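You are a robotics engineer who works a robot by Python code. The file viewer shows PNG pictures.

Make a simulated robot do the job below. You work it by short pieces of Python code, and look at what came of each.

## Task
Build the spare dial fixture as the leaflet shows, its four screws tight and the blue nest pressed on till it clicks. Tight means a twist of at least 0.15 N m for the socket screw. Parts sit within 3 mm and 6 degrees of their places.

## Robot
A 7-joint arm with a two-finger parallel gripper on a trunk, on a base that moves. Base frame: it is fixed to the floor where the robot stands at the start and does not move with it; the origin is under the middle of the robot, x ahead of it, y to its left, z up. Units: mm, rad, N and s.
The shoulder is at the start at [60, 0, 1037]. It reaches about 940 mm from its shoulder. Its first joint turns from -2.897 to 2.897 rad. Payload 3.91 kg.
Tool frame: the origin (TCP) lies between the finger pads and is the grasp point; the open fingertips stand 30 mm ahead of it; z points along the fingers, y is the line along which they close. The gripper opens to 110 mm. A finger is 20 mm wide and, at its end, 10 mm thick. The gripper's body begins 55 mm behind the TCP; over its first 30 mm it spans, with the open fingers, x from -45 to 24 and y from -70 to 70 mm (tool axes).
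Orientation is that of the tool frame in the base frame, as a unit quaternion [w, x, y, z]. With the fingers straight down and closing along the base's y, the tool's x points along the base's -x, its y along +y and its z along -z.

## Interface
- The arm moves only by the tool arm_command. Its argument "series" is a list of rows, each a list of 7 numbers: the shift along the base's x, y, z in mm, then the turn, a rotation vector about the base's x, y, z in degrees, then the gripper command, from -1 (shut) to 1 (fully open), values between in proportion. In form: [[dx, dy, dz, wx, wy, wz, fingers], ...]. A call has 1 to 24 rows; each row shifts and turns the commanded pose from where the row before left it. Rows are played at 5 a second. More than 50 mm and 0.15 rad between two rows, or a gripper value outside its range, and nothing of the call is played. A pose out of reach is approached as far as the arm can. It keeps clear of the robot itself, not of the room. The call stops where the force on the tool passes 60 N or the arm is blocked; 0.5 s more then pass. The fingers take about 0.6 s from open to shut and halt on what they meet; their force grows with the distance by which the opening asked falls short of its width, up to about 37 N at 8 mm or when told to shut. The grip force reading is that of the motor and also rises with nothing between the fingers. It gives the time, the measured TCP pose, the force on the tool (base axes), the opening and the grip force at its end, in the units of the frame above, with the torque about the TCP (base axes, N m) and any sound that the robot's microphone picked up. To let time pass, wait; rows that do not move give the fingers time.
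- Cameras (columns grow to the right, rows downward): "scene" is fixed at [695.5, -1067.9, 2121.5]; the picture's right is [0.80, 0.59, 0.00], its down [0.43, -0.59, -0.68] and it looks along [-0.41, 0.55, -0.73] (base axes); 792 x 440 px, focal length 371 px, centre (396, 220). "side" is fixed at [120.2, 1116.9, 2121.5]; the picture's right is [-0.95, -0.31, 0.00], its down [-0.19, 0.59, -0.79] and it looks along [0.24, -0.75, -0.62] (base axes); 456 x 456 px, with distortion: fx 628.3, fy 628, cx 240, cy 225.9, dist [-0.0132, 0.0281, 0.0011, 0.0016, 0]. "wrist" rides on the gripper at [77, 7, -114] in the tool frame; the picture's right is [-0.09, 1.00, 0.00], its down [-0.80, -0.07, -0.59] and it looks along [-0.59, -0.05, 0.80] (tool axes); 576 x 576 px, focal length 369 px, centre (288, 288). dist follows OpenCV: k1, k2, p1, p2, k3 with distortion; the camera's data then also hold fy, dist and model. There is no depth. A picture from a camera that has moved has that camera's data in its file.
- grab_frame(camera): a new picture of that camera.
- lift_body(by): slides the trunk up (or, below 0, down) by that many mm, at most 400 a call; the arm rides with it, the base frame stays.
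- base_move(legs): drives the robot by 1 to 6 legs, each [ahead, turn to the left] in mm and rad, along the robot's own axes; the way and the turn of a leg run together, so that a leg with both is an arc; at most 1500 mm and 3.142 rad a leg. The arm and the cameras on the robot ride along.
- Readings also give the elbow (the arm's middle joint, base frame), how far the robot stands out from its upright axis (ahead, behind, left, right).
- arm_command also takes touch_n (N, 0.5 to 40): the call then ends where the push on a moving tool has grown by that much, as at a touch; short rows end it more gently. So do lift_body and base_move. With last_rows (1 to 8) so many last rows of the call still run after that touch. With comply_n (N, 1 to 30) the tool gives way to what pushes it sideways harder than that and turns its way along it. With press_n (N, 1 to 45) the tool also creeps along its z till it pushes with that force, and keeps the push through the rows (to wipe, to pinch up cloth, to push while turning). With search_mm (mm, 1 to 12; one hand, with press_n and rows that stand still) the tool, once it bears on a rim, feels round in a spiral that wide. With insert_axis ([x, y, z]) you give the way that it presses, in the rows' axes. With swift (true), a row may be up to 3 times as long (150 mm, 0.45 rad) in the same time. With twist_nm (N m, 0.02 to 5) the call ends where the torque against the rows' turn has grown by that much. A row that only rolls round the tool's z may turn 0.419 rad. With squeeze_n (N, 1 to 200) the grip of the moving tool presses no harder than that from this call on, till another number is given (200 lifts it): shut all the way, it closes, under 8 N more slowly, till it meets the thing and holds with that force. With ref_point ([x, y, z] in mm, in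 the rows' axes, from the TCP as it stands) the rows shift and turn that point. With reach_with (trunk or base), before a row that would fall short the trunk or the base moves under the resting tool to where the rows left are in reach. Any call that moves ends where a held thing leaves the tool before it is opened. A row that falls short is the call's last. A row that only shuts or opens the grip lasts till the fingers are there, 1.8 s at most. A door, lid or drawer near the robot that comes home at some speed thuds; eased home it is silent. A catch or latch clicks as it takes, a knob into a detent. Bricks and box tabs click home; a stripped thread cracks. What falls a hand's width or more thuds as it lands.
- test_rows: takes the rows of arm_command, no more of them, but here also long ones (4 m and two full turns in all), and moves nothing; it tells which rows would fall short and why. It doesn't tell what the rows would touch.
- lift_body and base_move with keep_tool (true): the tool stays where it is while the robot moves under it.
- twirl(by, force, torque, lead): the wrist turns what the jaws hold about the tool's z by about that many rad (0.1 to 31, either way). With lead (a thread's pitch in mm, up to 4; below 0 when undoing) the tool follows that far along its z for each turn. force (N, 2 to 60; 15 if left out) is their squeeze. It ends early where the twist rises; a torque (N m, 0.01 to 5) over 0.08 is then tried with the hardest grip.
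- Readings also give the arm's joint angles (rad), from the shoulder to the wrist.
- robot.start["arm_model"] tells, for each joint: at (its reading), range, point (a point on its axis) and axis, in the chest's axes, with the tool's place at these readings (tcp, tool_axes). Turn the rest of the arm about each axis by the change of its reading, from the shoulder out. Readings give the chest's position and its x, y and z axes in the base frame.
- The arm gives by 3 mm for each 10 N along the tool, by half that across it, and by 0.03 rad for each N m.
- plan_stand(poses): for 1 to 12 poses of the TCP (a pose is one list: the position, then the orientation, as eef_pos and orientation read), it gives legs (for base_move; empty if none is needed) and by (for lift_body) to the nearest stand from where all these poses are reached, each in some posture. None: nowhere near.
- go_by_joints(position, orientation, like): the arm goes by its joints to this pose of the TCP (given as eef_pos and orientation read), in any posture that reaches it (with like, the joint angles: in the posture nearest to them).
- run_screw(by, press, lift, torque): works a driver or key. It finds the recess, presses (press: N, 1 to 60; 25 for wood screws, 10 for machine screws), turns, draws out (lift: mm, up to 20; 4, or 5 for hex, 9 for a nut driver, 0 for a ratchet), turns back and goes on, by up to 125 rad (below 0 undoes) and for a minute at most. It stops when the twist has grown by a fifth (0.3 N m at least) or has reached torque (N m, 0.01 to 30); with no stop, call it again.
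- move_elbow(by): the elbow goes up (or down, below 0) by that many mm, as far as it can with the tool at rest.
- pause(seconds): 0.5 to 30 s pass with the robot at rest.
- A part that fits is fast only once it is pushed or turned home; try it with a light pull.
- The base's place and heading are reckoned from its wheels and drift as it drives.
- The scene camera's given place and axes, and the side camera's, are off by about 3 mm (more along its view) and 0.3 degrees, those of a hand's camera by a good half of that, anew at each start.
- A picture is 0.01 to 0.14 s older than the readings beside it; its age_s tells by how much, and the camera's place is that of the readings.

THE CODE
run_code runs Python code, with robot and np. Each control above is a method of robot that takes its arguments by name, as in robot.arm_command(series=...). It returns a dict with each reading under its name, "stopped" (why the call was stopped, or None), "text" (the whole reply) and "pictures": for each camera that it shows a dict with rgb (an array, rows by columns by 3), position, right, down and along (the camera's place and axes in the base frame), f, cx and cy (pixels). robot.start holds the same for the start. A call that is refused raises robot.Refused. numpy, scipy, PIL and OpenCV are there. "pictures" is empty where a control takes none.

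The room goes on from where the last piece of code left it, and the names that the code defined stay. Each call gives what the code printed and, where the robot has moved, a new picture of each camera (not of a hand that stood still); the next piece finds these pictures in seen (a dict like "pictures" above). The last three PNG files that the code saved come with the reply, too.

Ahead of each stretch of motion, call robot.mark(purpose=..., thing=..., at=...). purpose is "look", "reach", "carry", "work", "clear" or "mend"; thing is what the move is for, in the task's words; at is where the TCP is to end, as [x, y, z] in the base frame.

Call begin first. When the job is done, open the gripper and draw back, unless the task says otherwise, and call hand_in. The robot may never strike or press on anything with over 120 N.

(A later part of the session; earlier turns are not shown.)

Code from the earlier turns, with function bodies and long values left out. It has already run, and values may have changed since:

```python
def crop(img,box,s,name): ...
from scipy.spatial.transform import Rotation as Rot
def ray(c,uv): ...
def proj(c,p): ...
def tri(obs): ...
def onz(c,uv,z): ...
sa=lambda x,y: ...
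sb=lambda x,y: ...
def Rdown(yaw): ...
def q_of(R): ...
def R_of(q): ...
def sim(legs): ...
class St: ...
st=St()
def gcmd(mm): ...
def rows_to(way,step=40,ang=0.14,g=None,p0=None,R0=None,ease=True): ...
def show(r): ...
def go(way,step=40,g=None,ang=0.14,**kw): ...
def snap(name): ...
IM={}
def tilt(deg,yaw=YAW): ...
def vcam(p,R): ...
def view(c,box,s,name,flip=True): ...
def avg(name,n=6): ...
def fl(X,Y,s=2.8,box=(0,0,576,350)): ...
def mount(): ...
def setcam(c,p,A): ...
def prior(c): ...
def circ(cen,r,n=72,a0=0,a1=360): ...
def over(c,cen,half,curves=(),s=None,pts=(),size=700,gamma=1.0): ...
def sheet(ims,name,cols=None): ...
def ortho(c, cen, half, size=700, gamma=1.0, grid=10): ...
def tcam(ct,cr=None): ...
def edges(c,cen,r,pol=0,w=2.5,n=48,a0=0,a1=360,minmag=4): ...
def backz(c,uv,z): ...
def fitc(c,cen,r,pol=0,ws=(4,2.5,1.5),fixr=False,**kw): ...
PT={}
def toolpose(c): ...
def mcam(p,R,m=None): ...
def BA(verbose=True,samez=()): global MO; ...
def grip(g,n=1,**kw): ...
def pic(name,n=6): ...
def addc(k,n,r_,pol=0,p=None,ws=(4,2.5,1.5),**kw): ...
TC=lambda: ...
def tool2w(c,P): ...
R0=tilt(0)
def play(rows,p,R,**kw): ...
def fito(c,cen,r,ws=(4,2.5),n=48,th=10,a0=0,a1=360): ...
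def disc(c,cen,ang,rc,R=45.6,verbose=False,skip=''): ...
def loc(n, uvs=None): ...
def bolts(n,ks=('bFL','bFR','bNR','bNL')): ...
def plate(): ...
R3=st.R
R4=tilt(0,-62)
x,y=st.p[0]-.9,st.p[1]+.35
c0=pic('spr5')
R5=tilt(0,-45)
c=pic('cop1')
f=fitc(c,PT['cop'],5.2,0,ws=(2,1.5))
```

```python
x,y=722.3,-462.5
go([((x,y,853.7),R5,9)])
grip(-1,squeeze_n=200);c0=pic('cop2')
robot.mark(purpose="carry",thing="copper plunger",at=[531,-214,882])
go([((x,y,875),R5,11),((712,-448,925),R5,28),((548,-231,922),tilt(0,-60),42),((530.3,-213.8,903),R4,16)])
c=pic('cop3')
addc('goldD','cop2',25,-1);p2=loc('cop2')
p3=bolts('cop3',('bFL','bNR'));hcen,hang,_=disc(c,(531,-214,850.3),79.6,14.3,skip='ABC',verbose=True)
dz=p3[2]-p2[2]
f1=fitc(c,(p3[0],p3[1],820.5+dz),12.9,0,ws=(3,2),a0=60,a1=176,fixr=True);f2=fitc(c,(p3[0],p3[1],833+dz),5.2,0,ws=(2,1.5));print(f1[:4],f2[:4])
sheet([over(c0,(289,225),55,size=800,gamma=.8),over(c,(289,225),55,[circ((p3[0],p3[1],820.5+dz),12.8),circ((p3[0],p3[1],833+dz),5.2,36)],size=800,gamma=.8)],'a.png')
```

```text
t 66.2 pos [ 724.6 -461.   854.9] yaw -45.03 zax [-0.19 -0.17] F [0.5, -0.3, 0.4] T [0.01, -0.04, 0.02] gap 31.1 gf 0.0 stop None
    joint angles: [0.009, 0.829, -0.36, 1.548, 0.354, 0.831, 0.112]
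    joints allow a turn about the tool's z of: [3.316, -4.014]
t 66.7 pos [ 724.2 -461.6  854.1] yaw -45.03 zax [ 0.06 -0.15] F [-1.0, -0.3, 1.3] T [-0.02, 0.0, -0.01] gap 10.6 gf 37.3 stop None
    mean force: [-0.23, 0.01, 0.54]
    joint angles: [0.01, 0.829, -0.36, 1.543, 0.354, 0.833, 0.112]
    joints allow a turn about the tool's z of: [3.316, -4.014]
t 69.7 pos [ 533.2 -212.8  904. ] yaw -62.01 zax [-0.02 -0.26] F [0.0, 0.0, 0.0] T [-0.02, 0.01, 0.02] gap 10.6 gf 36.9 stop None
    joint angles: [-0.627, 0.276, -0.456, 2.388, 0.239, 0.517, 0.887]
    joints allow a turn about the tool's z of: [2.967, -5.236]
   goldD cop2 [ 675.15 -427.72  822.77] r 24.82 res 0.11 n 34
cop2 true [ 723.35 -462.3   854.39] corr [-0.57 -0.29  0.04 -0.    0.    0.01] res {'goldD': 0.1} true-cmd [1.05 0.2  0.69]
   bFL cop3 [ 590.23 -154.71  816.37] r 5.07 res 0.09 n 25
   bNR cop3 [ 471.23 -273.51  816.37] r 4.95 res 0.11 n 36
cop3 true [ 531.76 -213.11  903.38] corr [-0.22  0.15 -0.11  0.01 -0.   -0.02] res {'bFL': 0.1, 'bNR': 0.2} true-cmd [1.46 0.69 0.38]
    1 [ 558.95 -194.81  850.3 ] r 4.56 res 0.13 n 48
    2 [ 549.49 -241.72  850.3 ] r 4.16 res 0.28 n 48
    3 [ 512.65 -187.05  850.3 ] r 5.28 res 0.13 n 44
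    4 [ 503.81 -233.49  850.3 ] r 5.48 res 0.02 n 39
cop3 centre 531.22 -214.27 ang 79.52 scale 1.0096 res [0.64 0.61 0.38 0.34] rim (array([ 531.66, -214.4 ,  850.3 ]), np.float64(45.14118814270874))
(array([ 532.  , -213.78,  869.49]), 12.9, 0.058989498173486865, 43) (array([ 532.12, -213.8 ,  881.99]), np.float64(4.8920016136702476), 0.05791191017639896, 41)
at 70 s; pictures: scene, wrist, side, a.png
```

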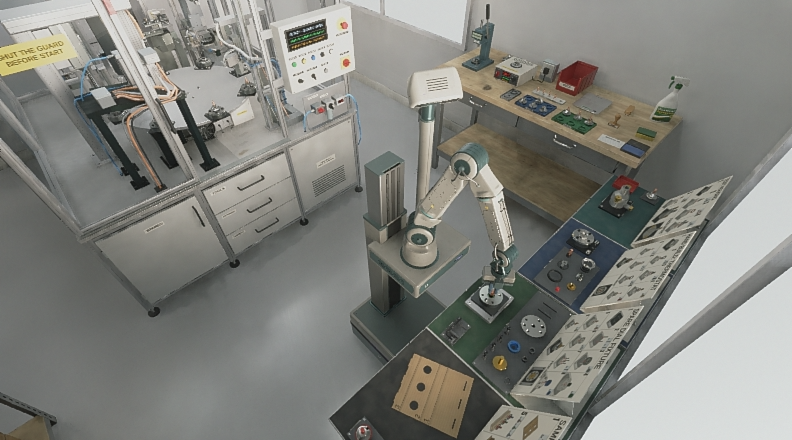

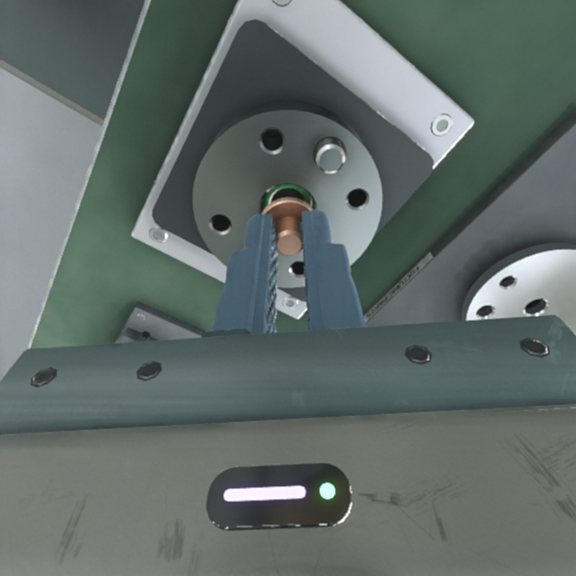

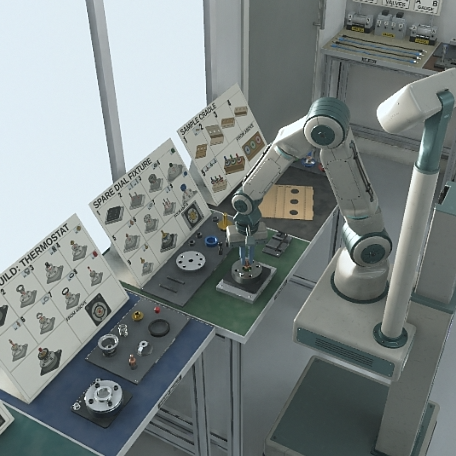

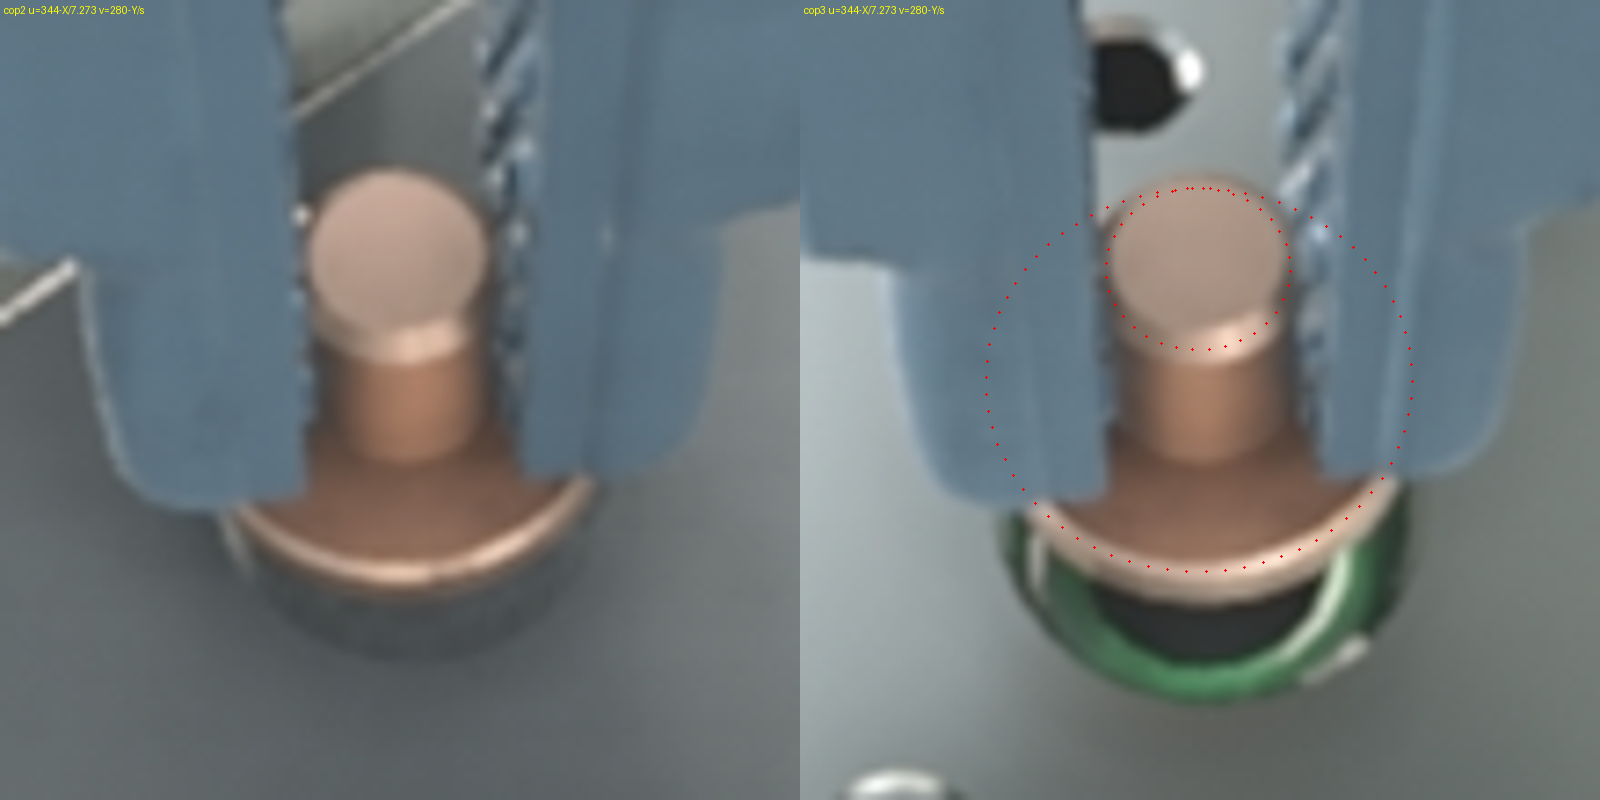

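```python
x,y=st.p[0]-.55,st.p[1]-.7
r=go([((x,y,892),R4,4),((x,y,879.5),R4,1.3)],touch_n=5)
c=pic('cop4');bolts('cop4',('bFL','bNR'));sheet([over(c,(289,235),55,size=800,gamma=.8)],'a.png')
```

```text
t 72.8 pos [ 532.5 -213.5  881.3] yaw -61.75 zax [ 0.14 -0.22] F [-0.3, -0.8, 1.4] T [0.0, -0.01, 0.01] gap 10.6 gf 37.0 stop stopped in row 13: the force on the tool changed by as much as was asked; the commanded pose now lies on the row's line, as far along as the tool got
    joint angles: [-0.611, 0.339, -0.443, 2.398, 0.323, 0.456, 0.803]
    joints allow a turn about the tool's z of: [2.967, -5.236]
    stopped in row 13: the force on the tool changed by as much as was asked; the commanded pose now lies on the row's line, as far along as the tool got
   bFL cop4 [ 590.43 -154.64  816.37] r 5.27 res 0.09 n 40
   bNR cop4 [ 471.99 -272.93  816.37] r 5.39 res 0.10 n 35
cop4 true [ 531.4  -214.05  882.52] corr [-0.75  0.11  0.48  0.01  0.01 -0.03] res {'bFL': 0.2, 'bNR': 0.4} true-cmd [1.65 0.45 1.27]
at 73 s; pictures: scene, wrist, side, a.png
```

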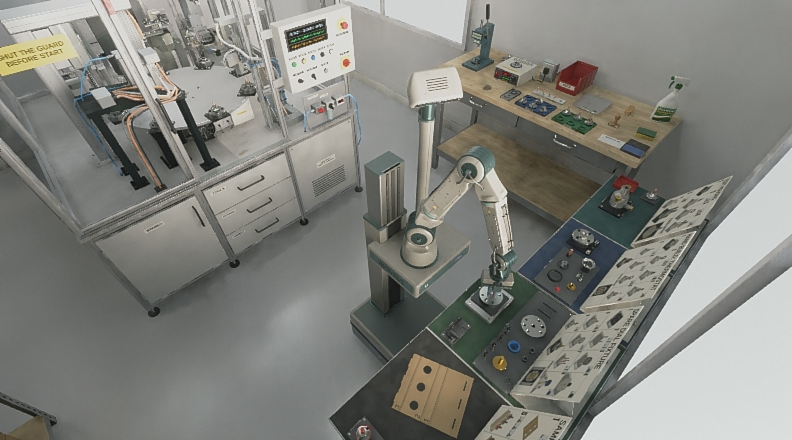

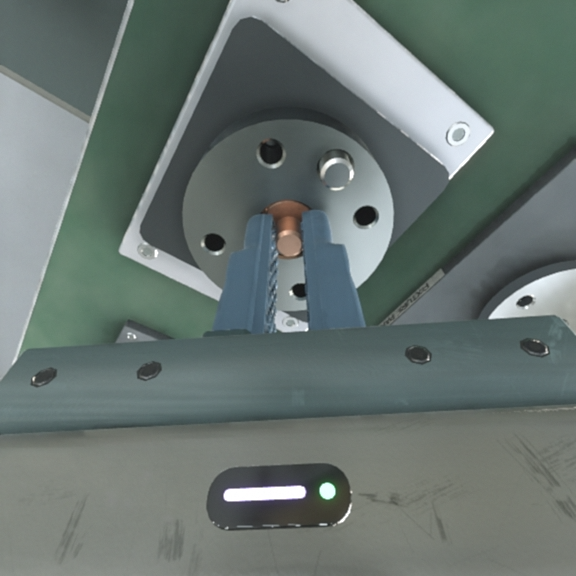

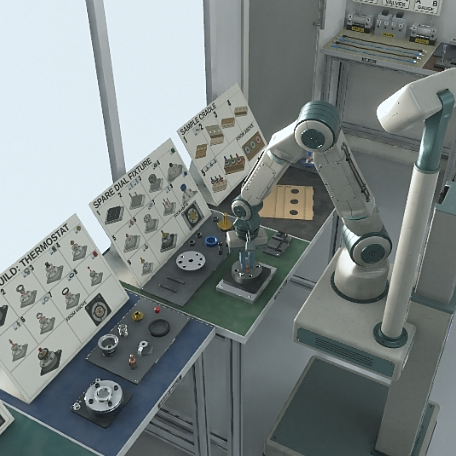

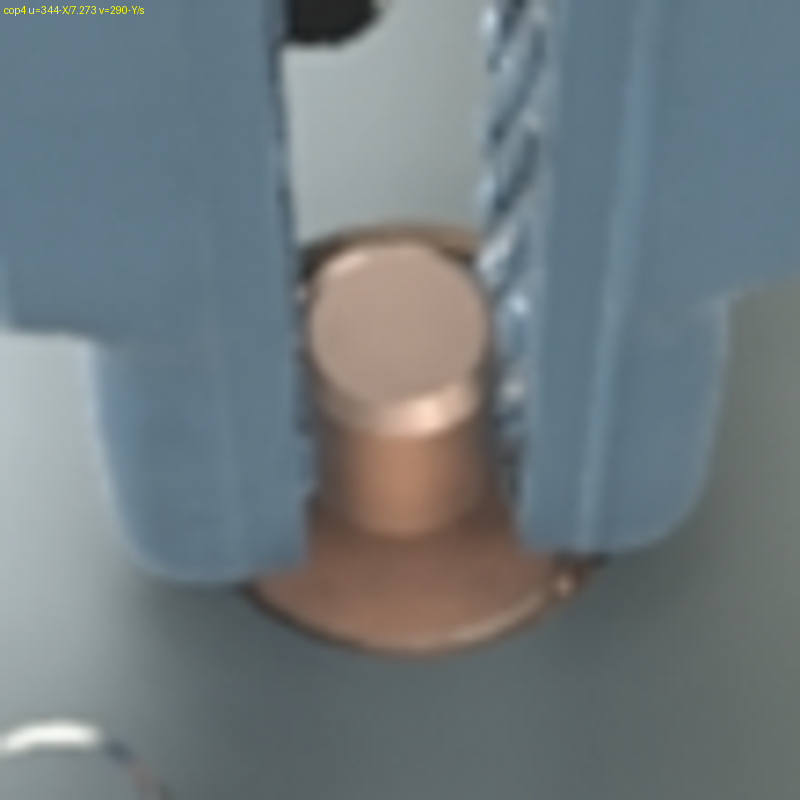

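```python
robot.mark(purpose="clear",thing="copper plunger",at=[531,-214,905])
grip(gcmd(24));c0=pic('cop5')
st.p=st.p+[1.0,0.3,0.7];x,y=st.p[:2]
robot.mark(purpose="reach",thing="cover plate",at=[717.1,-223.4,845.5])
R6=tilt(0,-45)
r1,p,R=rows_to([((x,y,903),R4,20)])
r2,p,R=rows_to([((570,-216,915),tilt(0,-59),40),((700,-222,900),R6,40),((716.6,-223.6,868),R6,18)],g=1,p0=p,R0=R)
play(r1+r2,p,R);c=pic('cov1')
_,_,o=disc(c,(717.1,-223.4,822.7),29.6,7.5,verbose=True)
loc('cov1',{'cov'+k:proj(c,v[1]) for k,v in o.items()})
cc,ca,o=disc(c,(717.1,-223.4,822.7),29.6,7.5)
sheet([over(c0,(289,225),55,size=800,gamma=.8),over(c,(289,205),110,[circ(cc,45.3),circ(cc-[0,0,8],45.3)],size=800,gamma=.8)],'a.png')
sheet([over(IM['plate1'],cc-[35,-20,0],40,[circ(cc,45.3,144),circ(cc-[0,0,8],45.3,144)],size=800,gamma=.7),over(IM['pinB2'],cc-[10,40,0],60,[circ(cc,45.3,144),circ(cc-[0,0,8],45.3,144)],size=800,gamma=.7)],'b.png')
```

```text
t 73.4 pos [ 532.5 -213.3  881.2] yaw -61.75 zax [ 0.14 -0.22] F [0.3, -0.9, -1.5] T [0.02, -0.02, 0.02] gap 23.7 gf 0.1 stop None
    mean force: [0.1, -0.09, 0.21]
    joint angles: [-0.611, 0.339, -0.443, 2.398, 0.323, 0.456, 0.803]
    joints allow a turn about the tool's z of: [2.967, -5.236]
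t 76.1 pos [ 717.6 -224.   867.6] yaw -45.03 zax [-0.11  0.04] F [-0.6, -0.2, -0.9] T [0.05, -0.07, 0.01] gap 110.1 gf 0.0 stop None
    joint angles: [-0.419, 0.686, -0.326, 1.778, 0.309, 0.731, 0.543]
    joints allow a turn about the tool's z of: [2.967, -4.538]
    A [ 746.51 -207.7   822.7 ] r 7.17 res 0.04 n 42
    B [ 688.45 -239.68  822.7 ] r 5.42 res 0.09 n 48
    1 [ 749.35 -232.48  822.7 ] r 4.43 res 0.30 n 48
    2 [ 708.67 -256.67  822.7 ] r 5.31 res 0.02 n 43
    3 [ 726.52 -191.61  822.7 ] r 5.47 res 0.05 n 37
    4 [ 685.   -215.34  822.7 ] r 5.50 res 0.04 n 39
    C [ 717.56 -224.16  822.7 ] r 7.78 res 0.04 n 42
cov1 centre 717.44 -223.95 ang 29.53 scale 1.0118 res [0.21 0.73 0.46 0.56 0.24 0.39 0.24] rim (array([ 717.69, -224.16,  822.7 ]), np.float64(45.48942412308491))
cov1 true [ 716.28 -223.43  867.46] corr [-0.33  0.38 -0.59 -0.01 -0.    0.  ] res {'covC': 0.5, 'cov1': 1.3, 'cov2': 0.4, 'covA': 0.3, 'covB': 1.3, 'cov3': 1.0, 'cov4': 1.7} true-cmd [-0.32  0.17 -0.54]
cov1 centre 717.09 -223.59 ang 29.73 scale 1.0140 res [0.32 0.36 0.2  0.13 0.18 0.2  0.04] rim (array([ 717.17, -223.58,  822.7 ]), np.float64(45.32236064364386))
at 76 s; pictures: scene, wrist, side, a.png, b.png
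```

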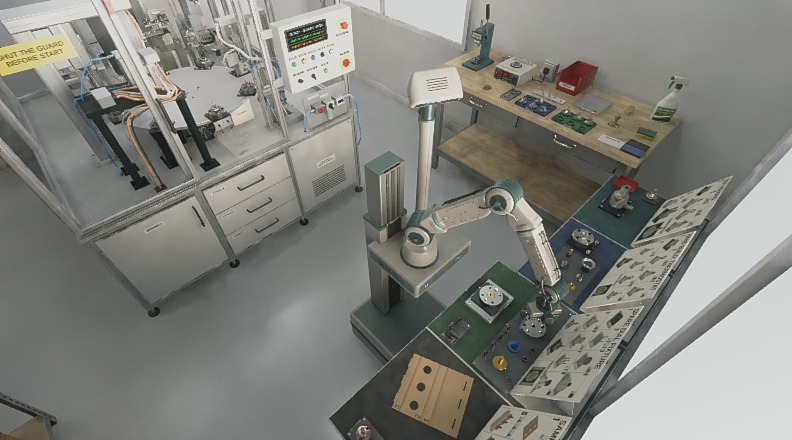

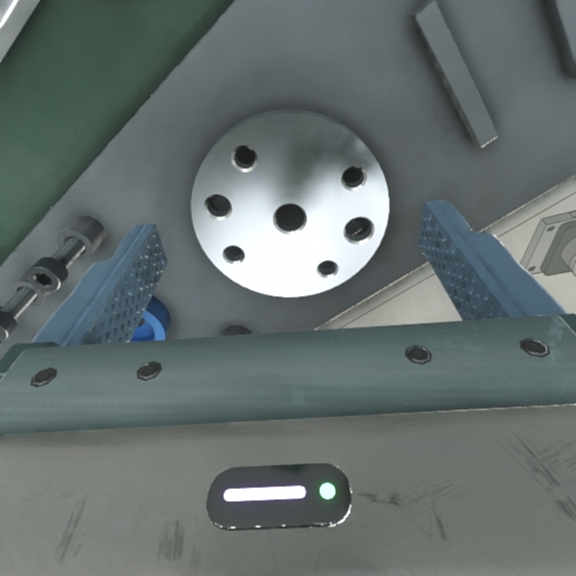

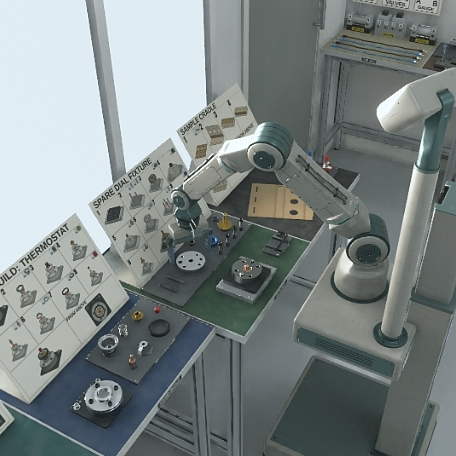

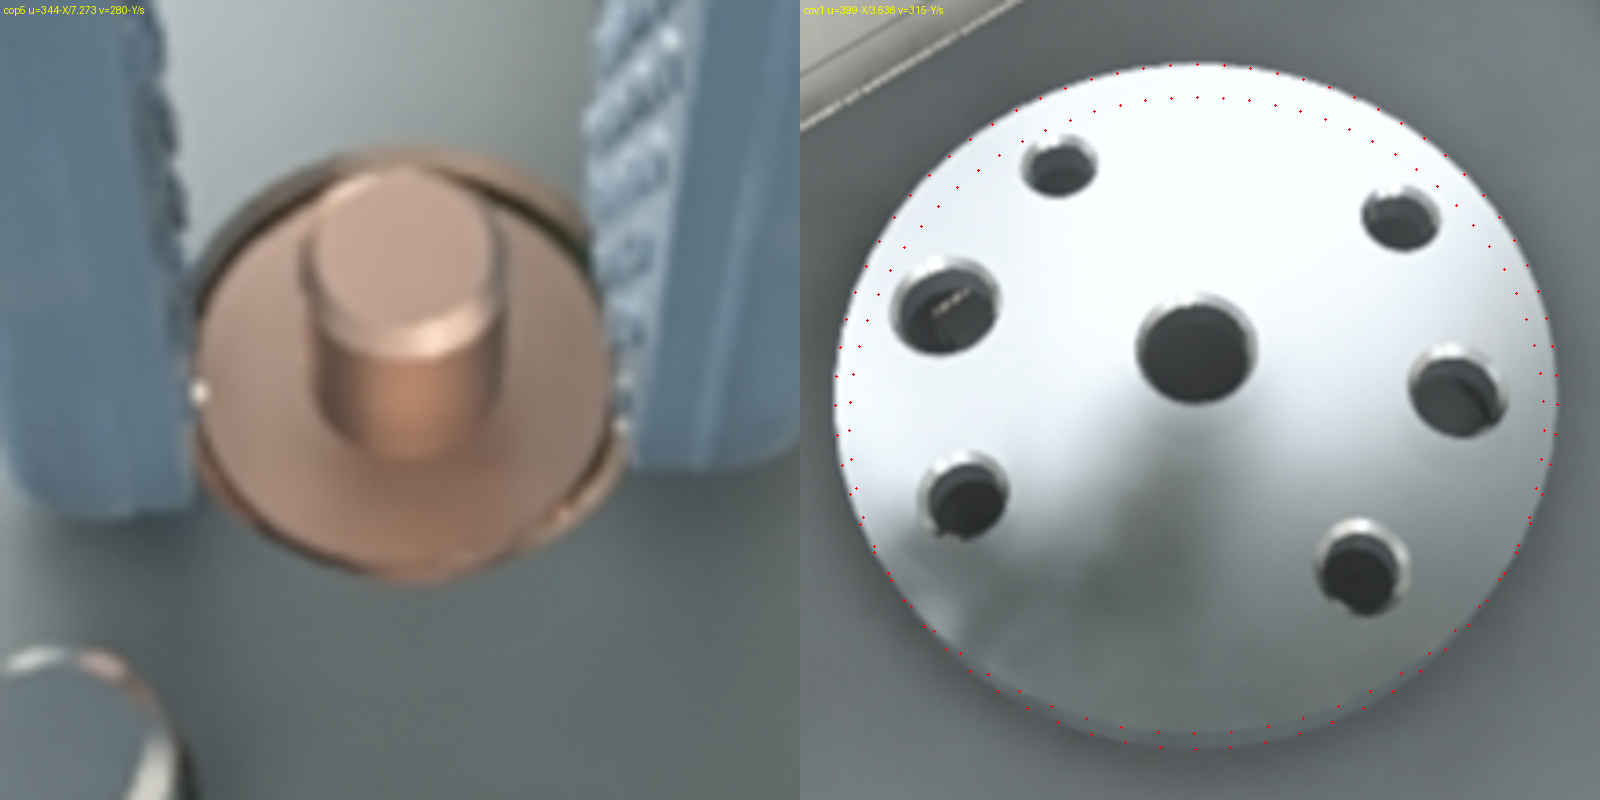

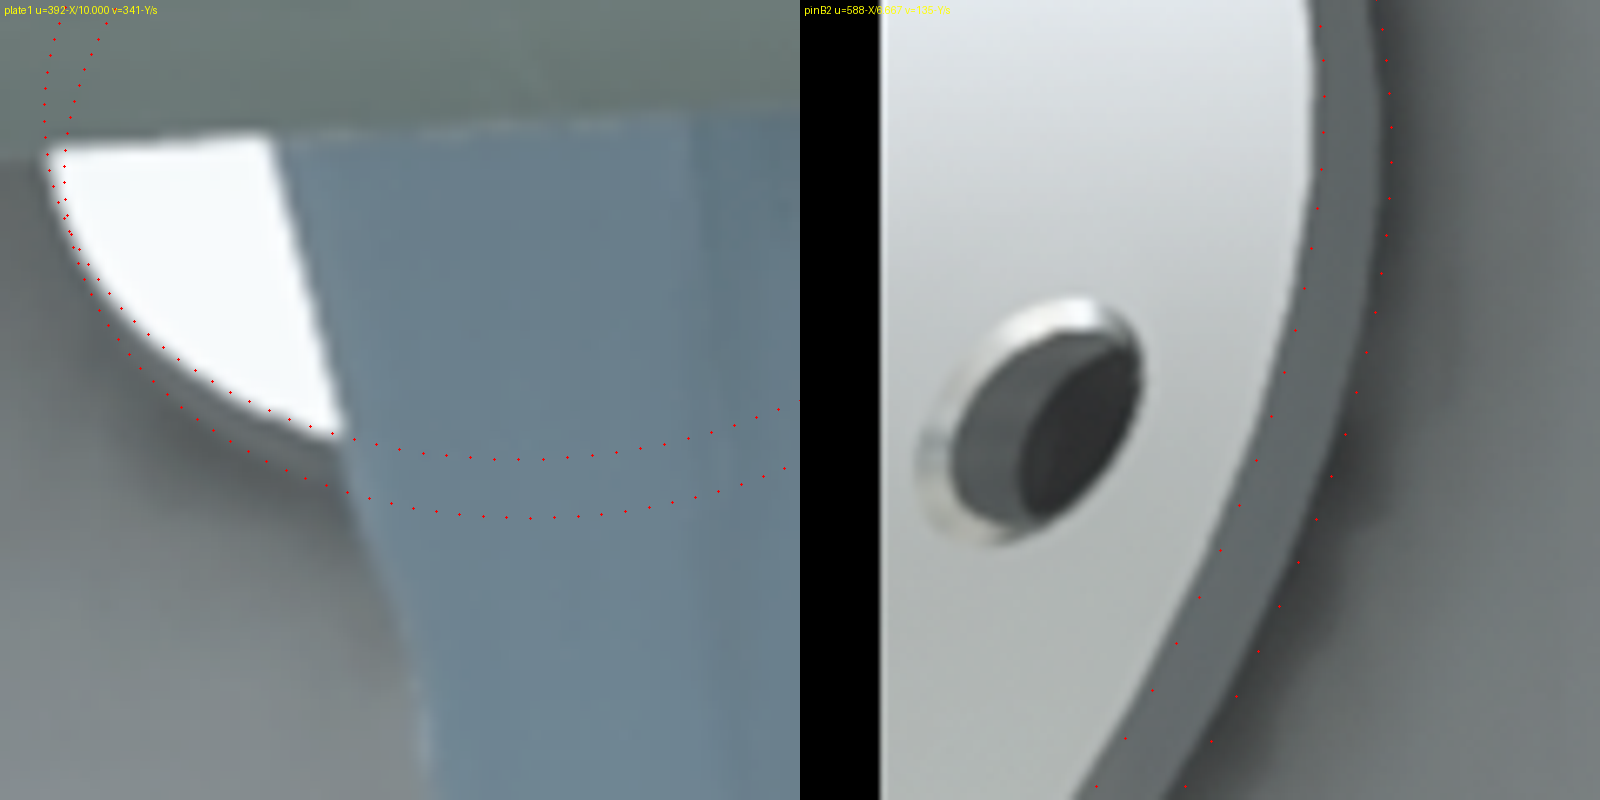

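```python
x,y=st.p[0]+.4,st.p[1]-.2
go([((x,y,845.3),R6,10)])
grip(-1);c0=pic('cov2')
robot.mark(purpose="carry",thing="cover plate",at=[531,-214,880])
R7=tilt(0,-45+79.4-29.7)
go([((x,y,862),R6,9),((x-25,y+1,895),tilt(0,-39),22),((548,-215,908),tilt(0,1),36),((532,-214,898),R7,10)])
c=pic('cov3')
p2=c0['tp'][0];print(p2)
p3=bolts('cov3',('bNL','bNR'))
cc,ca,o=disc(c,(p3[0],p3[1],822.7+p3[2]-p2[2]),79.4,7.7,verbose=True)
view(c,(0,0,576,350),2.8,'a.png')
```

```text
t 77.1 pos [ 717.6 -222.9  846.5] yaw -45.03 zax [-0.11  0.04] F [0.3, -0.4, -0.6] T [0.01, 0.0, -0.01] gap 110.1 gf 0.1 stop None
    joint angles: [-0.405, 0.728, -0.309, 1.777, 0.325, 0.688, 0.532]
    joints allow a turn about the tool's z of: [2.967, -4.538]
t 78.0 pos [ 717.7 -223.   846.4] yaw -45.03 zax [-0.11  0.04] F [1.0, 0.2, -0.5] T [-0.02, 0.1, -0.04] gap 89.1 gf 36.9 stop None
    mean force: [-0.32, -0.26, 0.41]
    joint angles: [-0.405, 0.728, -0.309, 1.777, 0.325, 0.688, 0.531]
    joints allow a turn about the tool's z of: [2.967, -4.538]
t 80.7 pos [ 532.8 -213.4  899. ] yaw 4.81 zax [-0.11 -0.12] F [0.2, 0.5, -4.3] T [0.03, 0.0, 0.02] gap 89.1 gf 36.9 stop None
    joint angles: [-0.349, 0.271, -0.152, 2.388, 0.08, 0.489, -0.122]
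    joints allow a turn about the tool's z of: [4.189, -4.014]
[ 716.9  -224.07  846.35]
   bNL cov3 [ 495.38 -137.89  816.38] r 5.52 res 0.07 n 42
   bNR cov3 [ 470.8  -273.47  816.37] r 5.50 res 0.06 n 39
cov3 true [ 532.21 -213.72  898.67] corr [ 0.24  0.28  0.16  0.01 -0.   -0.05] res {'bNR': 0.2, 'bNL': 0.3} true-cmd [0.21 0.28 0.67]
    A [ 538.07 -180.99  875.02] r 7.28 res 0.04 n 44
    B [ 526.04 -246.74  875.02] r 6.39 res 0.04 n 43
    1 [ 560.04 -194.62  875.02] r 5.33 res 0.05 n 44
    2 [ 551.32 -241.74  875.02] r 5.45 res 0.06 n 44
    3 [ 512.65 -186.57  875.02] r 4.86 res 0.11 n 44
    4 [ 504.24 -232.98  875.02] r 5.64 res 0.04 n 44
    C [ 532.09 -213.81  875.02] r 7.87 res 0.05 n 41
cov3 centre 532.06 -213.92 ang 79.72 scale 1.0198 res [0.18 0.3  0.34 0.18 0.39 0.2  0.11] rim (array([ 532.23, -213.8 ,  875.02]), np.float64(45.63112442051925))
at 81 s; pictures: scene, wrist, side, a.png
```

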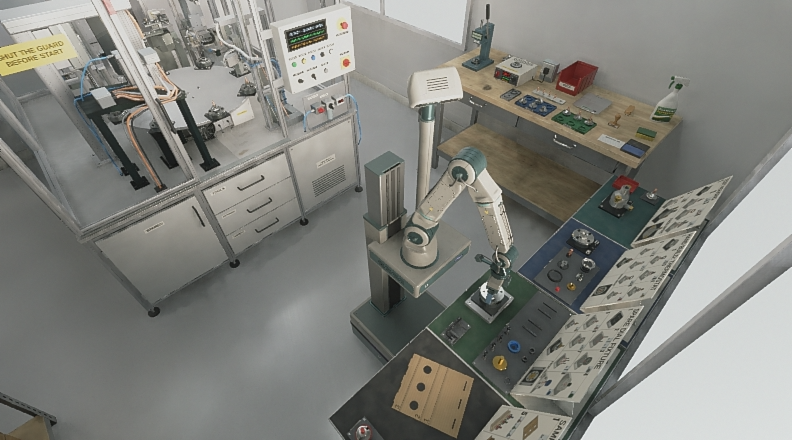

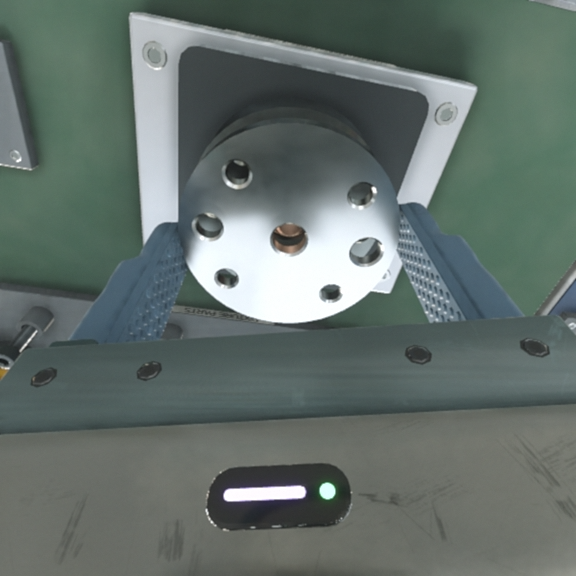

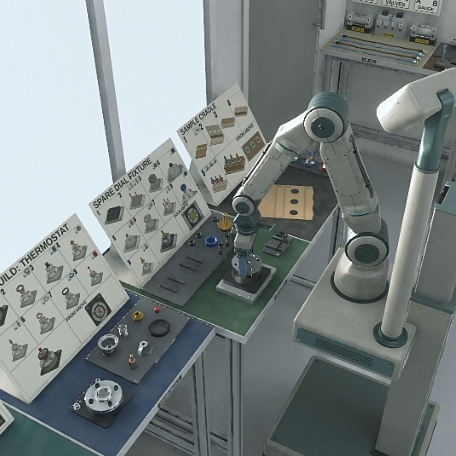

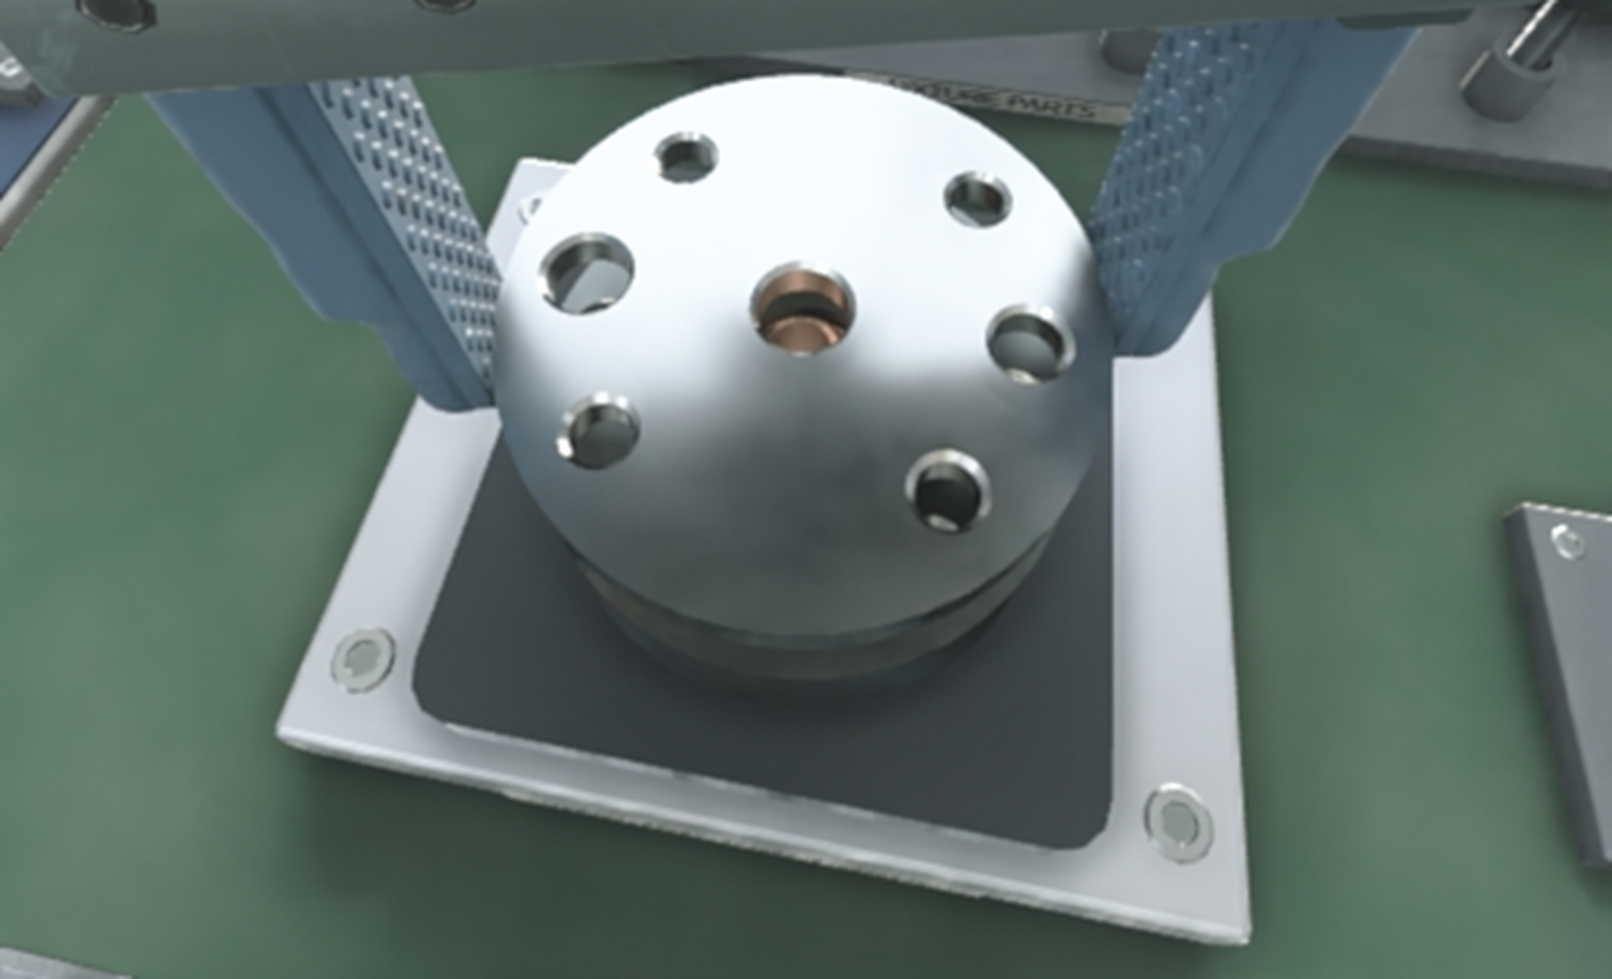

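```python
x,y=st.p[0]-.6,st.p[1]-.4;R7=Rot.from_euler('z',-.3,degrees=True)*R7
r=go([((x,y,894),R7,2),((x,y,876),R7,1.2)],touch_n=11)
c=pic('cov4');p4=bolts('cov4',('bNL','bNR'));view(c,(0,0,576,350),2.8,'a.png')
```

```text
t 85.0 pos [ 531.6 -213.9  881.2] yaw 4.81 zax [-0.11 -0.12] F [-0.7, 0.8, -1.7] T [0.09, -0.02, 0.02] gap 89.1 gf 36.4 stop stopped in row 18: the force on the tool changed by as much as was asked; the commanded pose now lies on the row's line, as far along as the tool got
    joint angles: [-0.337, 0.316, -0.138, 2.398, 0.096, 0.433, -0.136]
    joints allow a turn about the tool's z of: [4.189, -4.014]
    stopped in row 18: the force on the tool changed by as much as was asked; the commanded pose now lies on the row's line, as far along as the tool got
   bNL cov4 [ 495.75 -137.22  816.38] r 5.08 res 0.11 n 43
   bNR cov4 [ 471.22 -273.35  816.37] r 5.46 res 0.05 n 41
cov4 true [ 531.56 -213.92  880.65] corr [-0.05 -0.08 -0.37  0.01 -0.   -0.08] res {'bNR': 0.4, 'bNL': 0.4} true-cmd [ 0.16  0.48 -0.51]
at 85 s; pictures: scene, wrist, side, a.png
```

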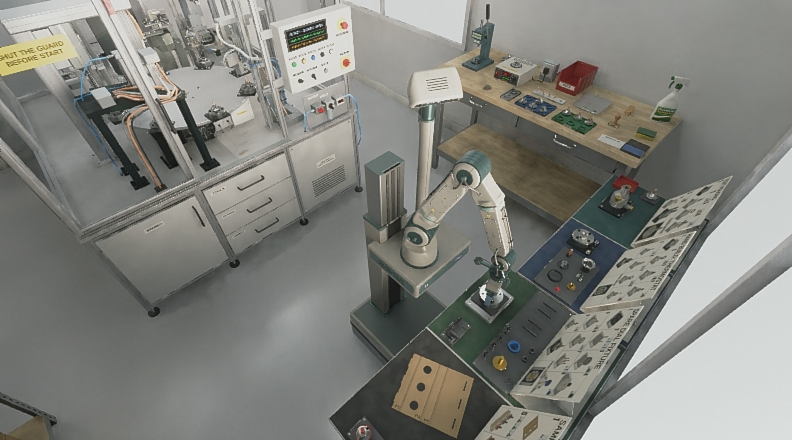

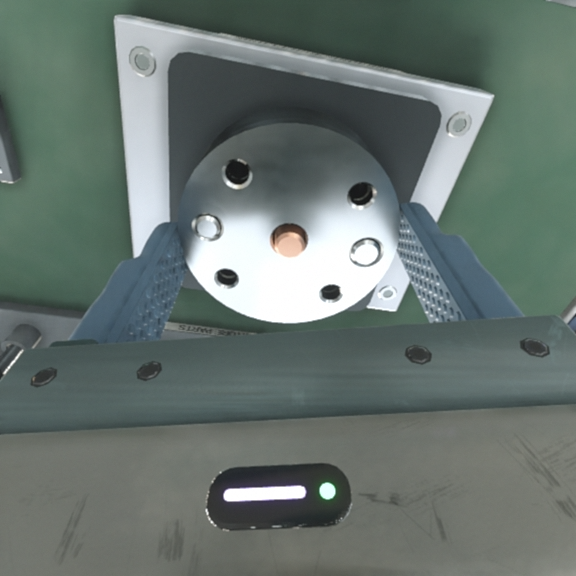

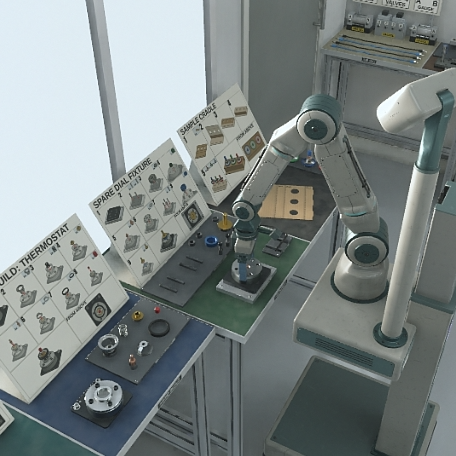

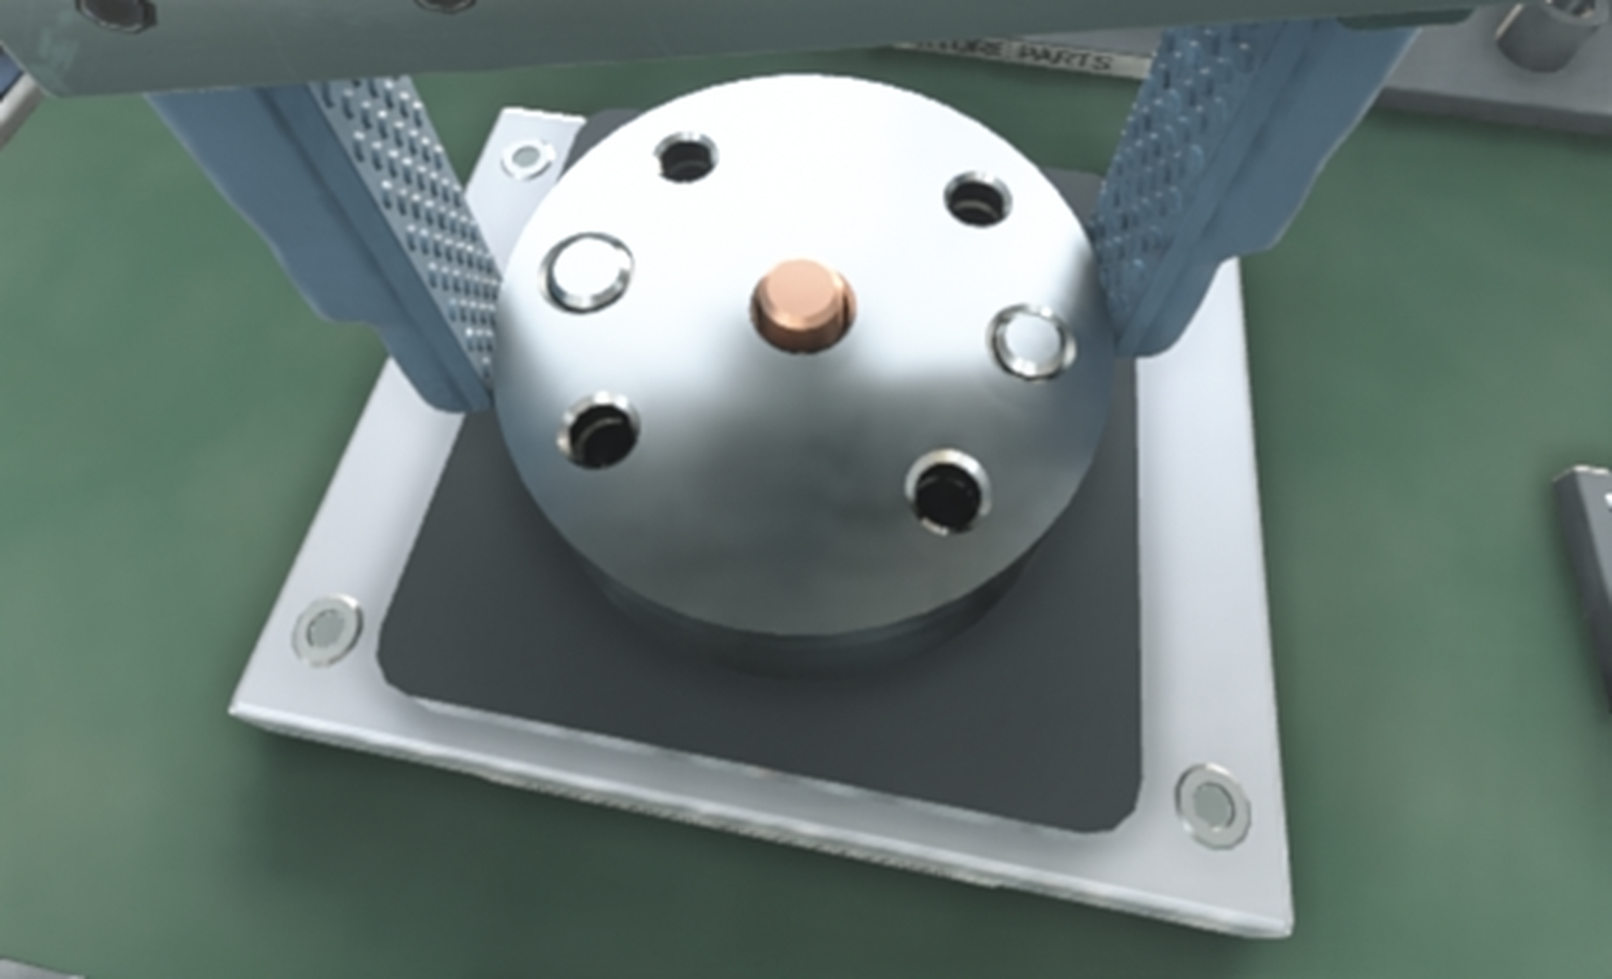

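```python
robot.mark(purpose="clear",thing="cover plate",at=[531,-214,905])
grip(gcmd(102));c0=pic('cov5');bolts('cov5',('bNL','bNR','bFL'))
CC,CA,o=disc(c0,(531.2,-214.2,858.2),79.4,7.7,skip='ABC',verbose=True)
x,y=st.p[:2]
robot.mark(purpose="reach",thing="socket screw",at=[646.4,-301.2,874.5])
r1,p,R=rows_to([((x,y,903),R7,22)])
r2,p,R=rows_to([((560,-236,912),tilt(0,1),40),((636,-294,906),R0,35),((646.2,-301.4,890),R0,12)],g=gcmd(26),p0=p,R0=R)
play(r1+r2,p,R);c=pic('s1a')
sheet([over(c,PT[k]-[0,0,15],45,[circ(PT[k],6.5,36),circ(PT[k]-[0,0,8],6.5,36),circ(PT[k]-[0,0,30],8.3,36),circ(PT[k]-[0,0,45],8.3,36)],size=800,gamma=.6) for k in ['s1','s2']],'a.png')
```

```text
t 85.6 pos [ 531.  -214.6  880.1] yaw 4.81 zax [ 0.   -0.11] F [-0.5, -1.1, 0.6] T [0.01, 0.0, 0.0] gap 101.9 gf 0.1 stop None
    mean force: [-0.03, -0.04, -0.26]
    joint angles: [-0.335, 0.318, -0.138, 2.4, 0.096, 0.431, -0.14]
    joints allow a turn about the tool's z of: [4.189, -4.014]
   bNL cov5 [ 495.6  -137.93  816.38] r 5.51 res 0.07 n 39
   bNR cov5 [ 471.06 -273.07  816.37] r 5.44 res 0.06 n 35
   bFL cov5 [ 590.05 -154.85  816.37] r 4.60 res 0.06 n 33
cov5 true [ 531.19 -214.66  880.7 ] corr [-0.07  0.13  0.43  0.    0.02 -0.03] res {'bFL': 0.4, 'bNR': 0.2, 'bNL': 0.6} true-cmd [-0.21 -0.26 -0.46]
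    1 [ 558.49 -194.75  858.2 ] r 5.29 res 0.05 n 46
    2 [ 549.81 -241.55  858.2 ] r 5.35 res 0.04 n 44
    3 [ 512.05 -186.63  858.2 ] r 4.94 res 0.17 n 39
    4 [ 503.03 -232.92  858.2 ] r 5.56 res 0.07 n 45
cov5 centre 530.84 -213.96 ang 79.53 scale 1.0149 res [0.24 0.02 0.32 0.22] rim (array([ 530.79, -213.82,  858.2 ]), np.float64(45.213179505424755))
t 87.6 pos [ 647.4 -300.   889.1] yaw -9.98 zax [0.02 0.23] F [0.8, 0.2, 1.0] T [0.0, 0.03, -0.02] gap 26.0 gf 0.0 stop None
    joint angles: [-0.168, 0.511, -0.199, 2.004, 0.168, 0.642, -0.138]
    joints allow a turn about the tool's z of: [4.014, -4.014]
at 88 s; pictures: scene, wrist, side, a.png
```

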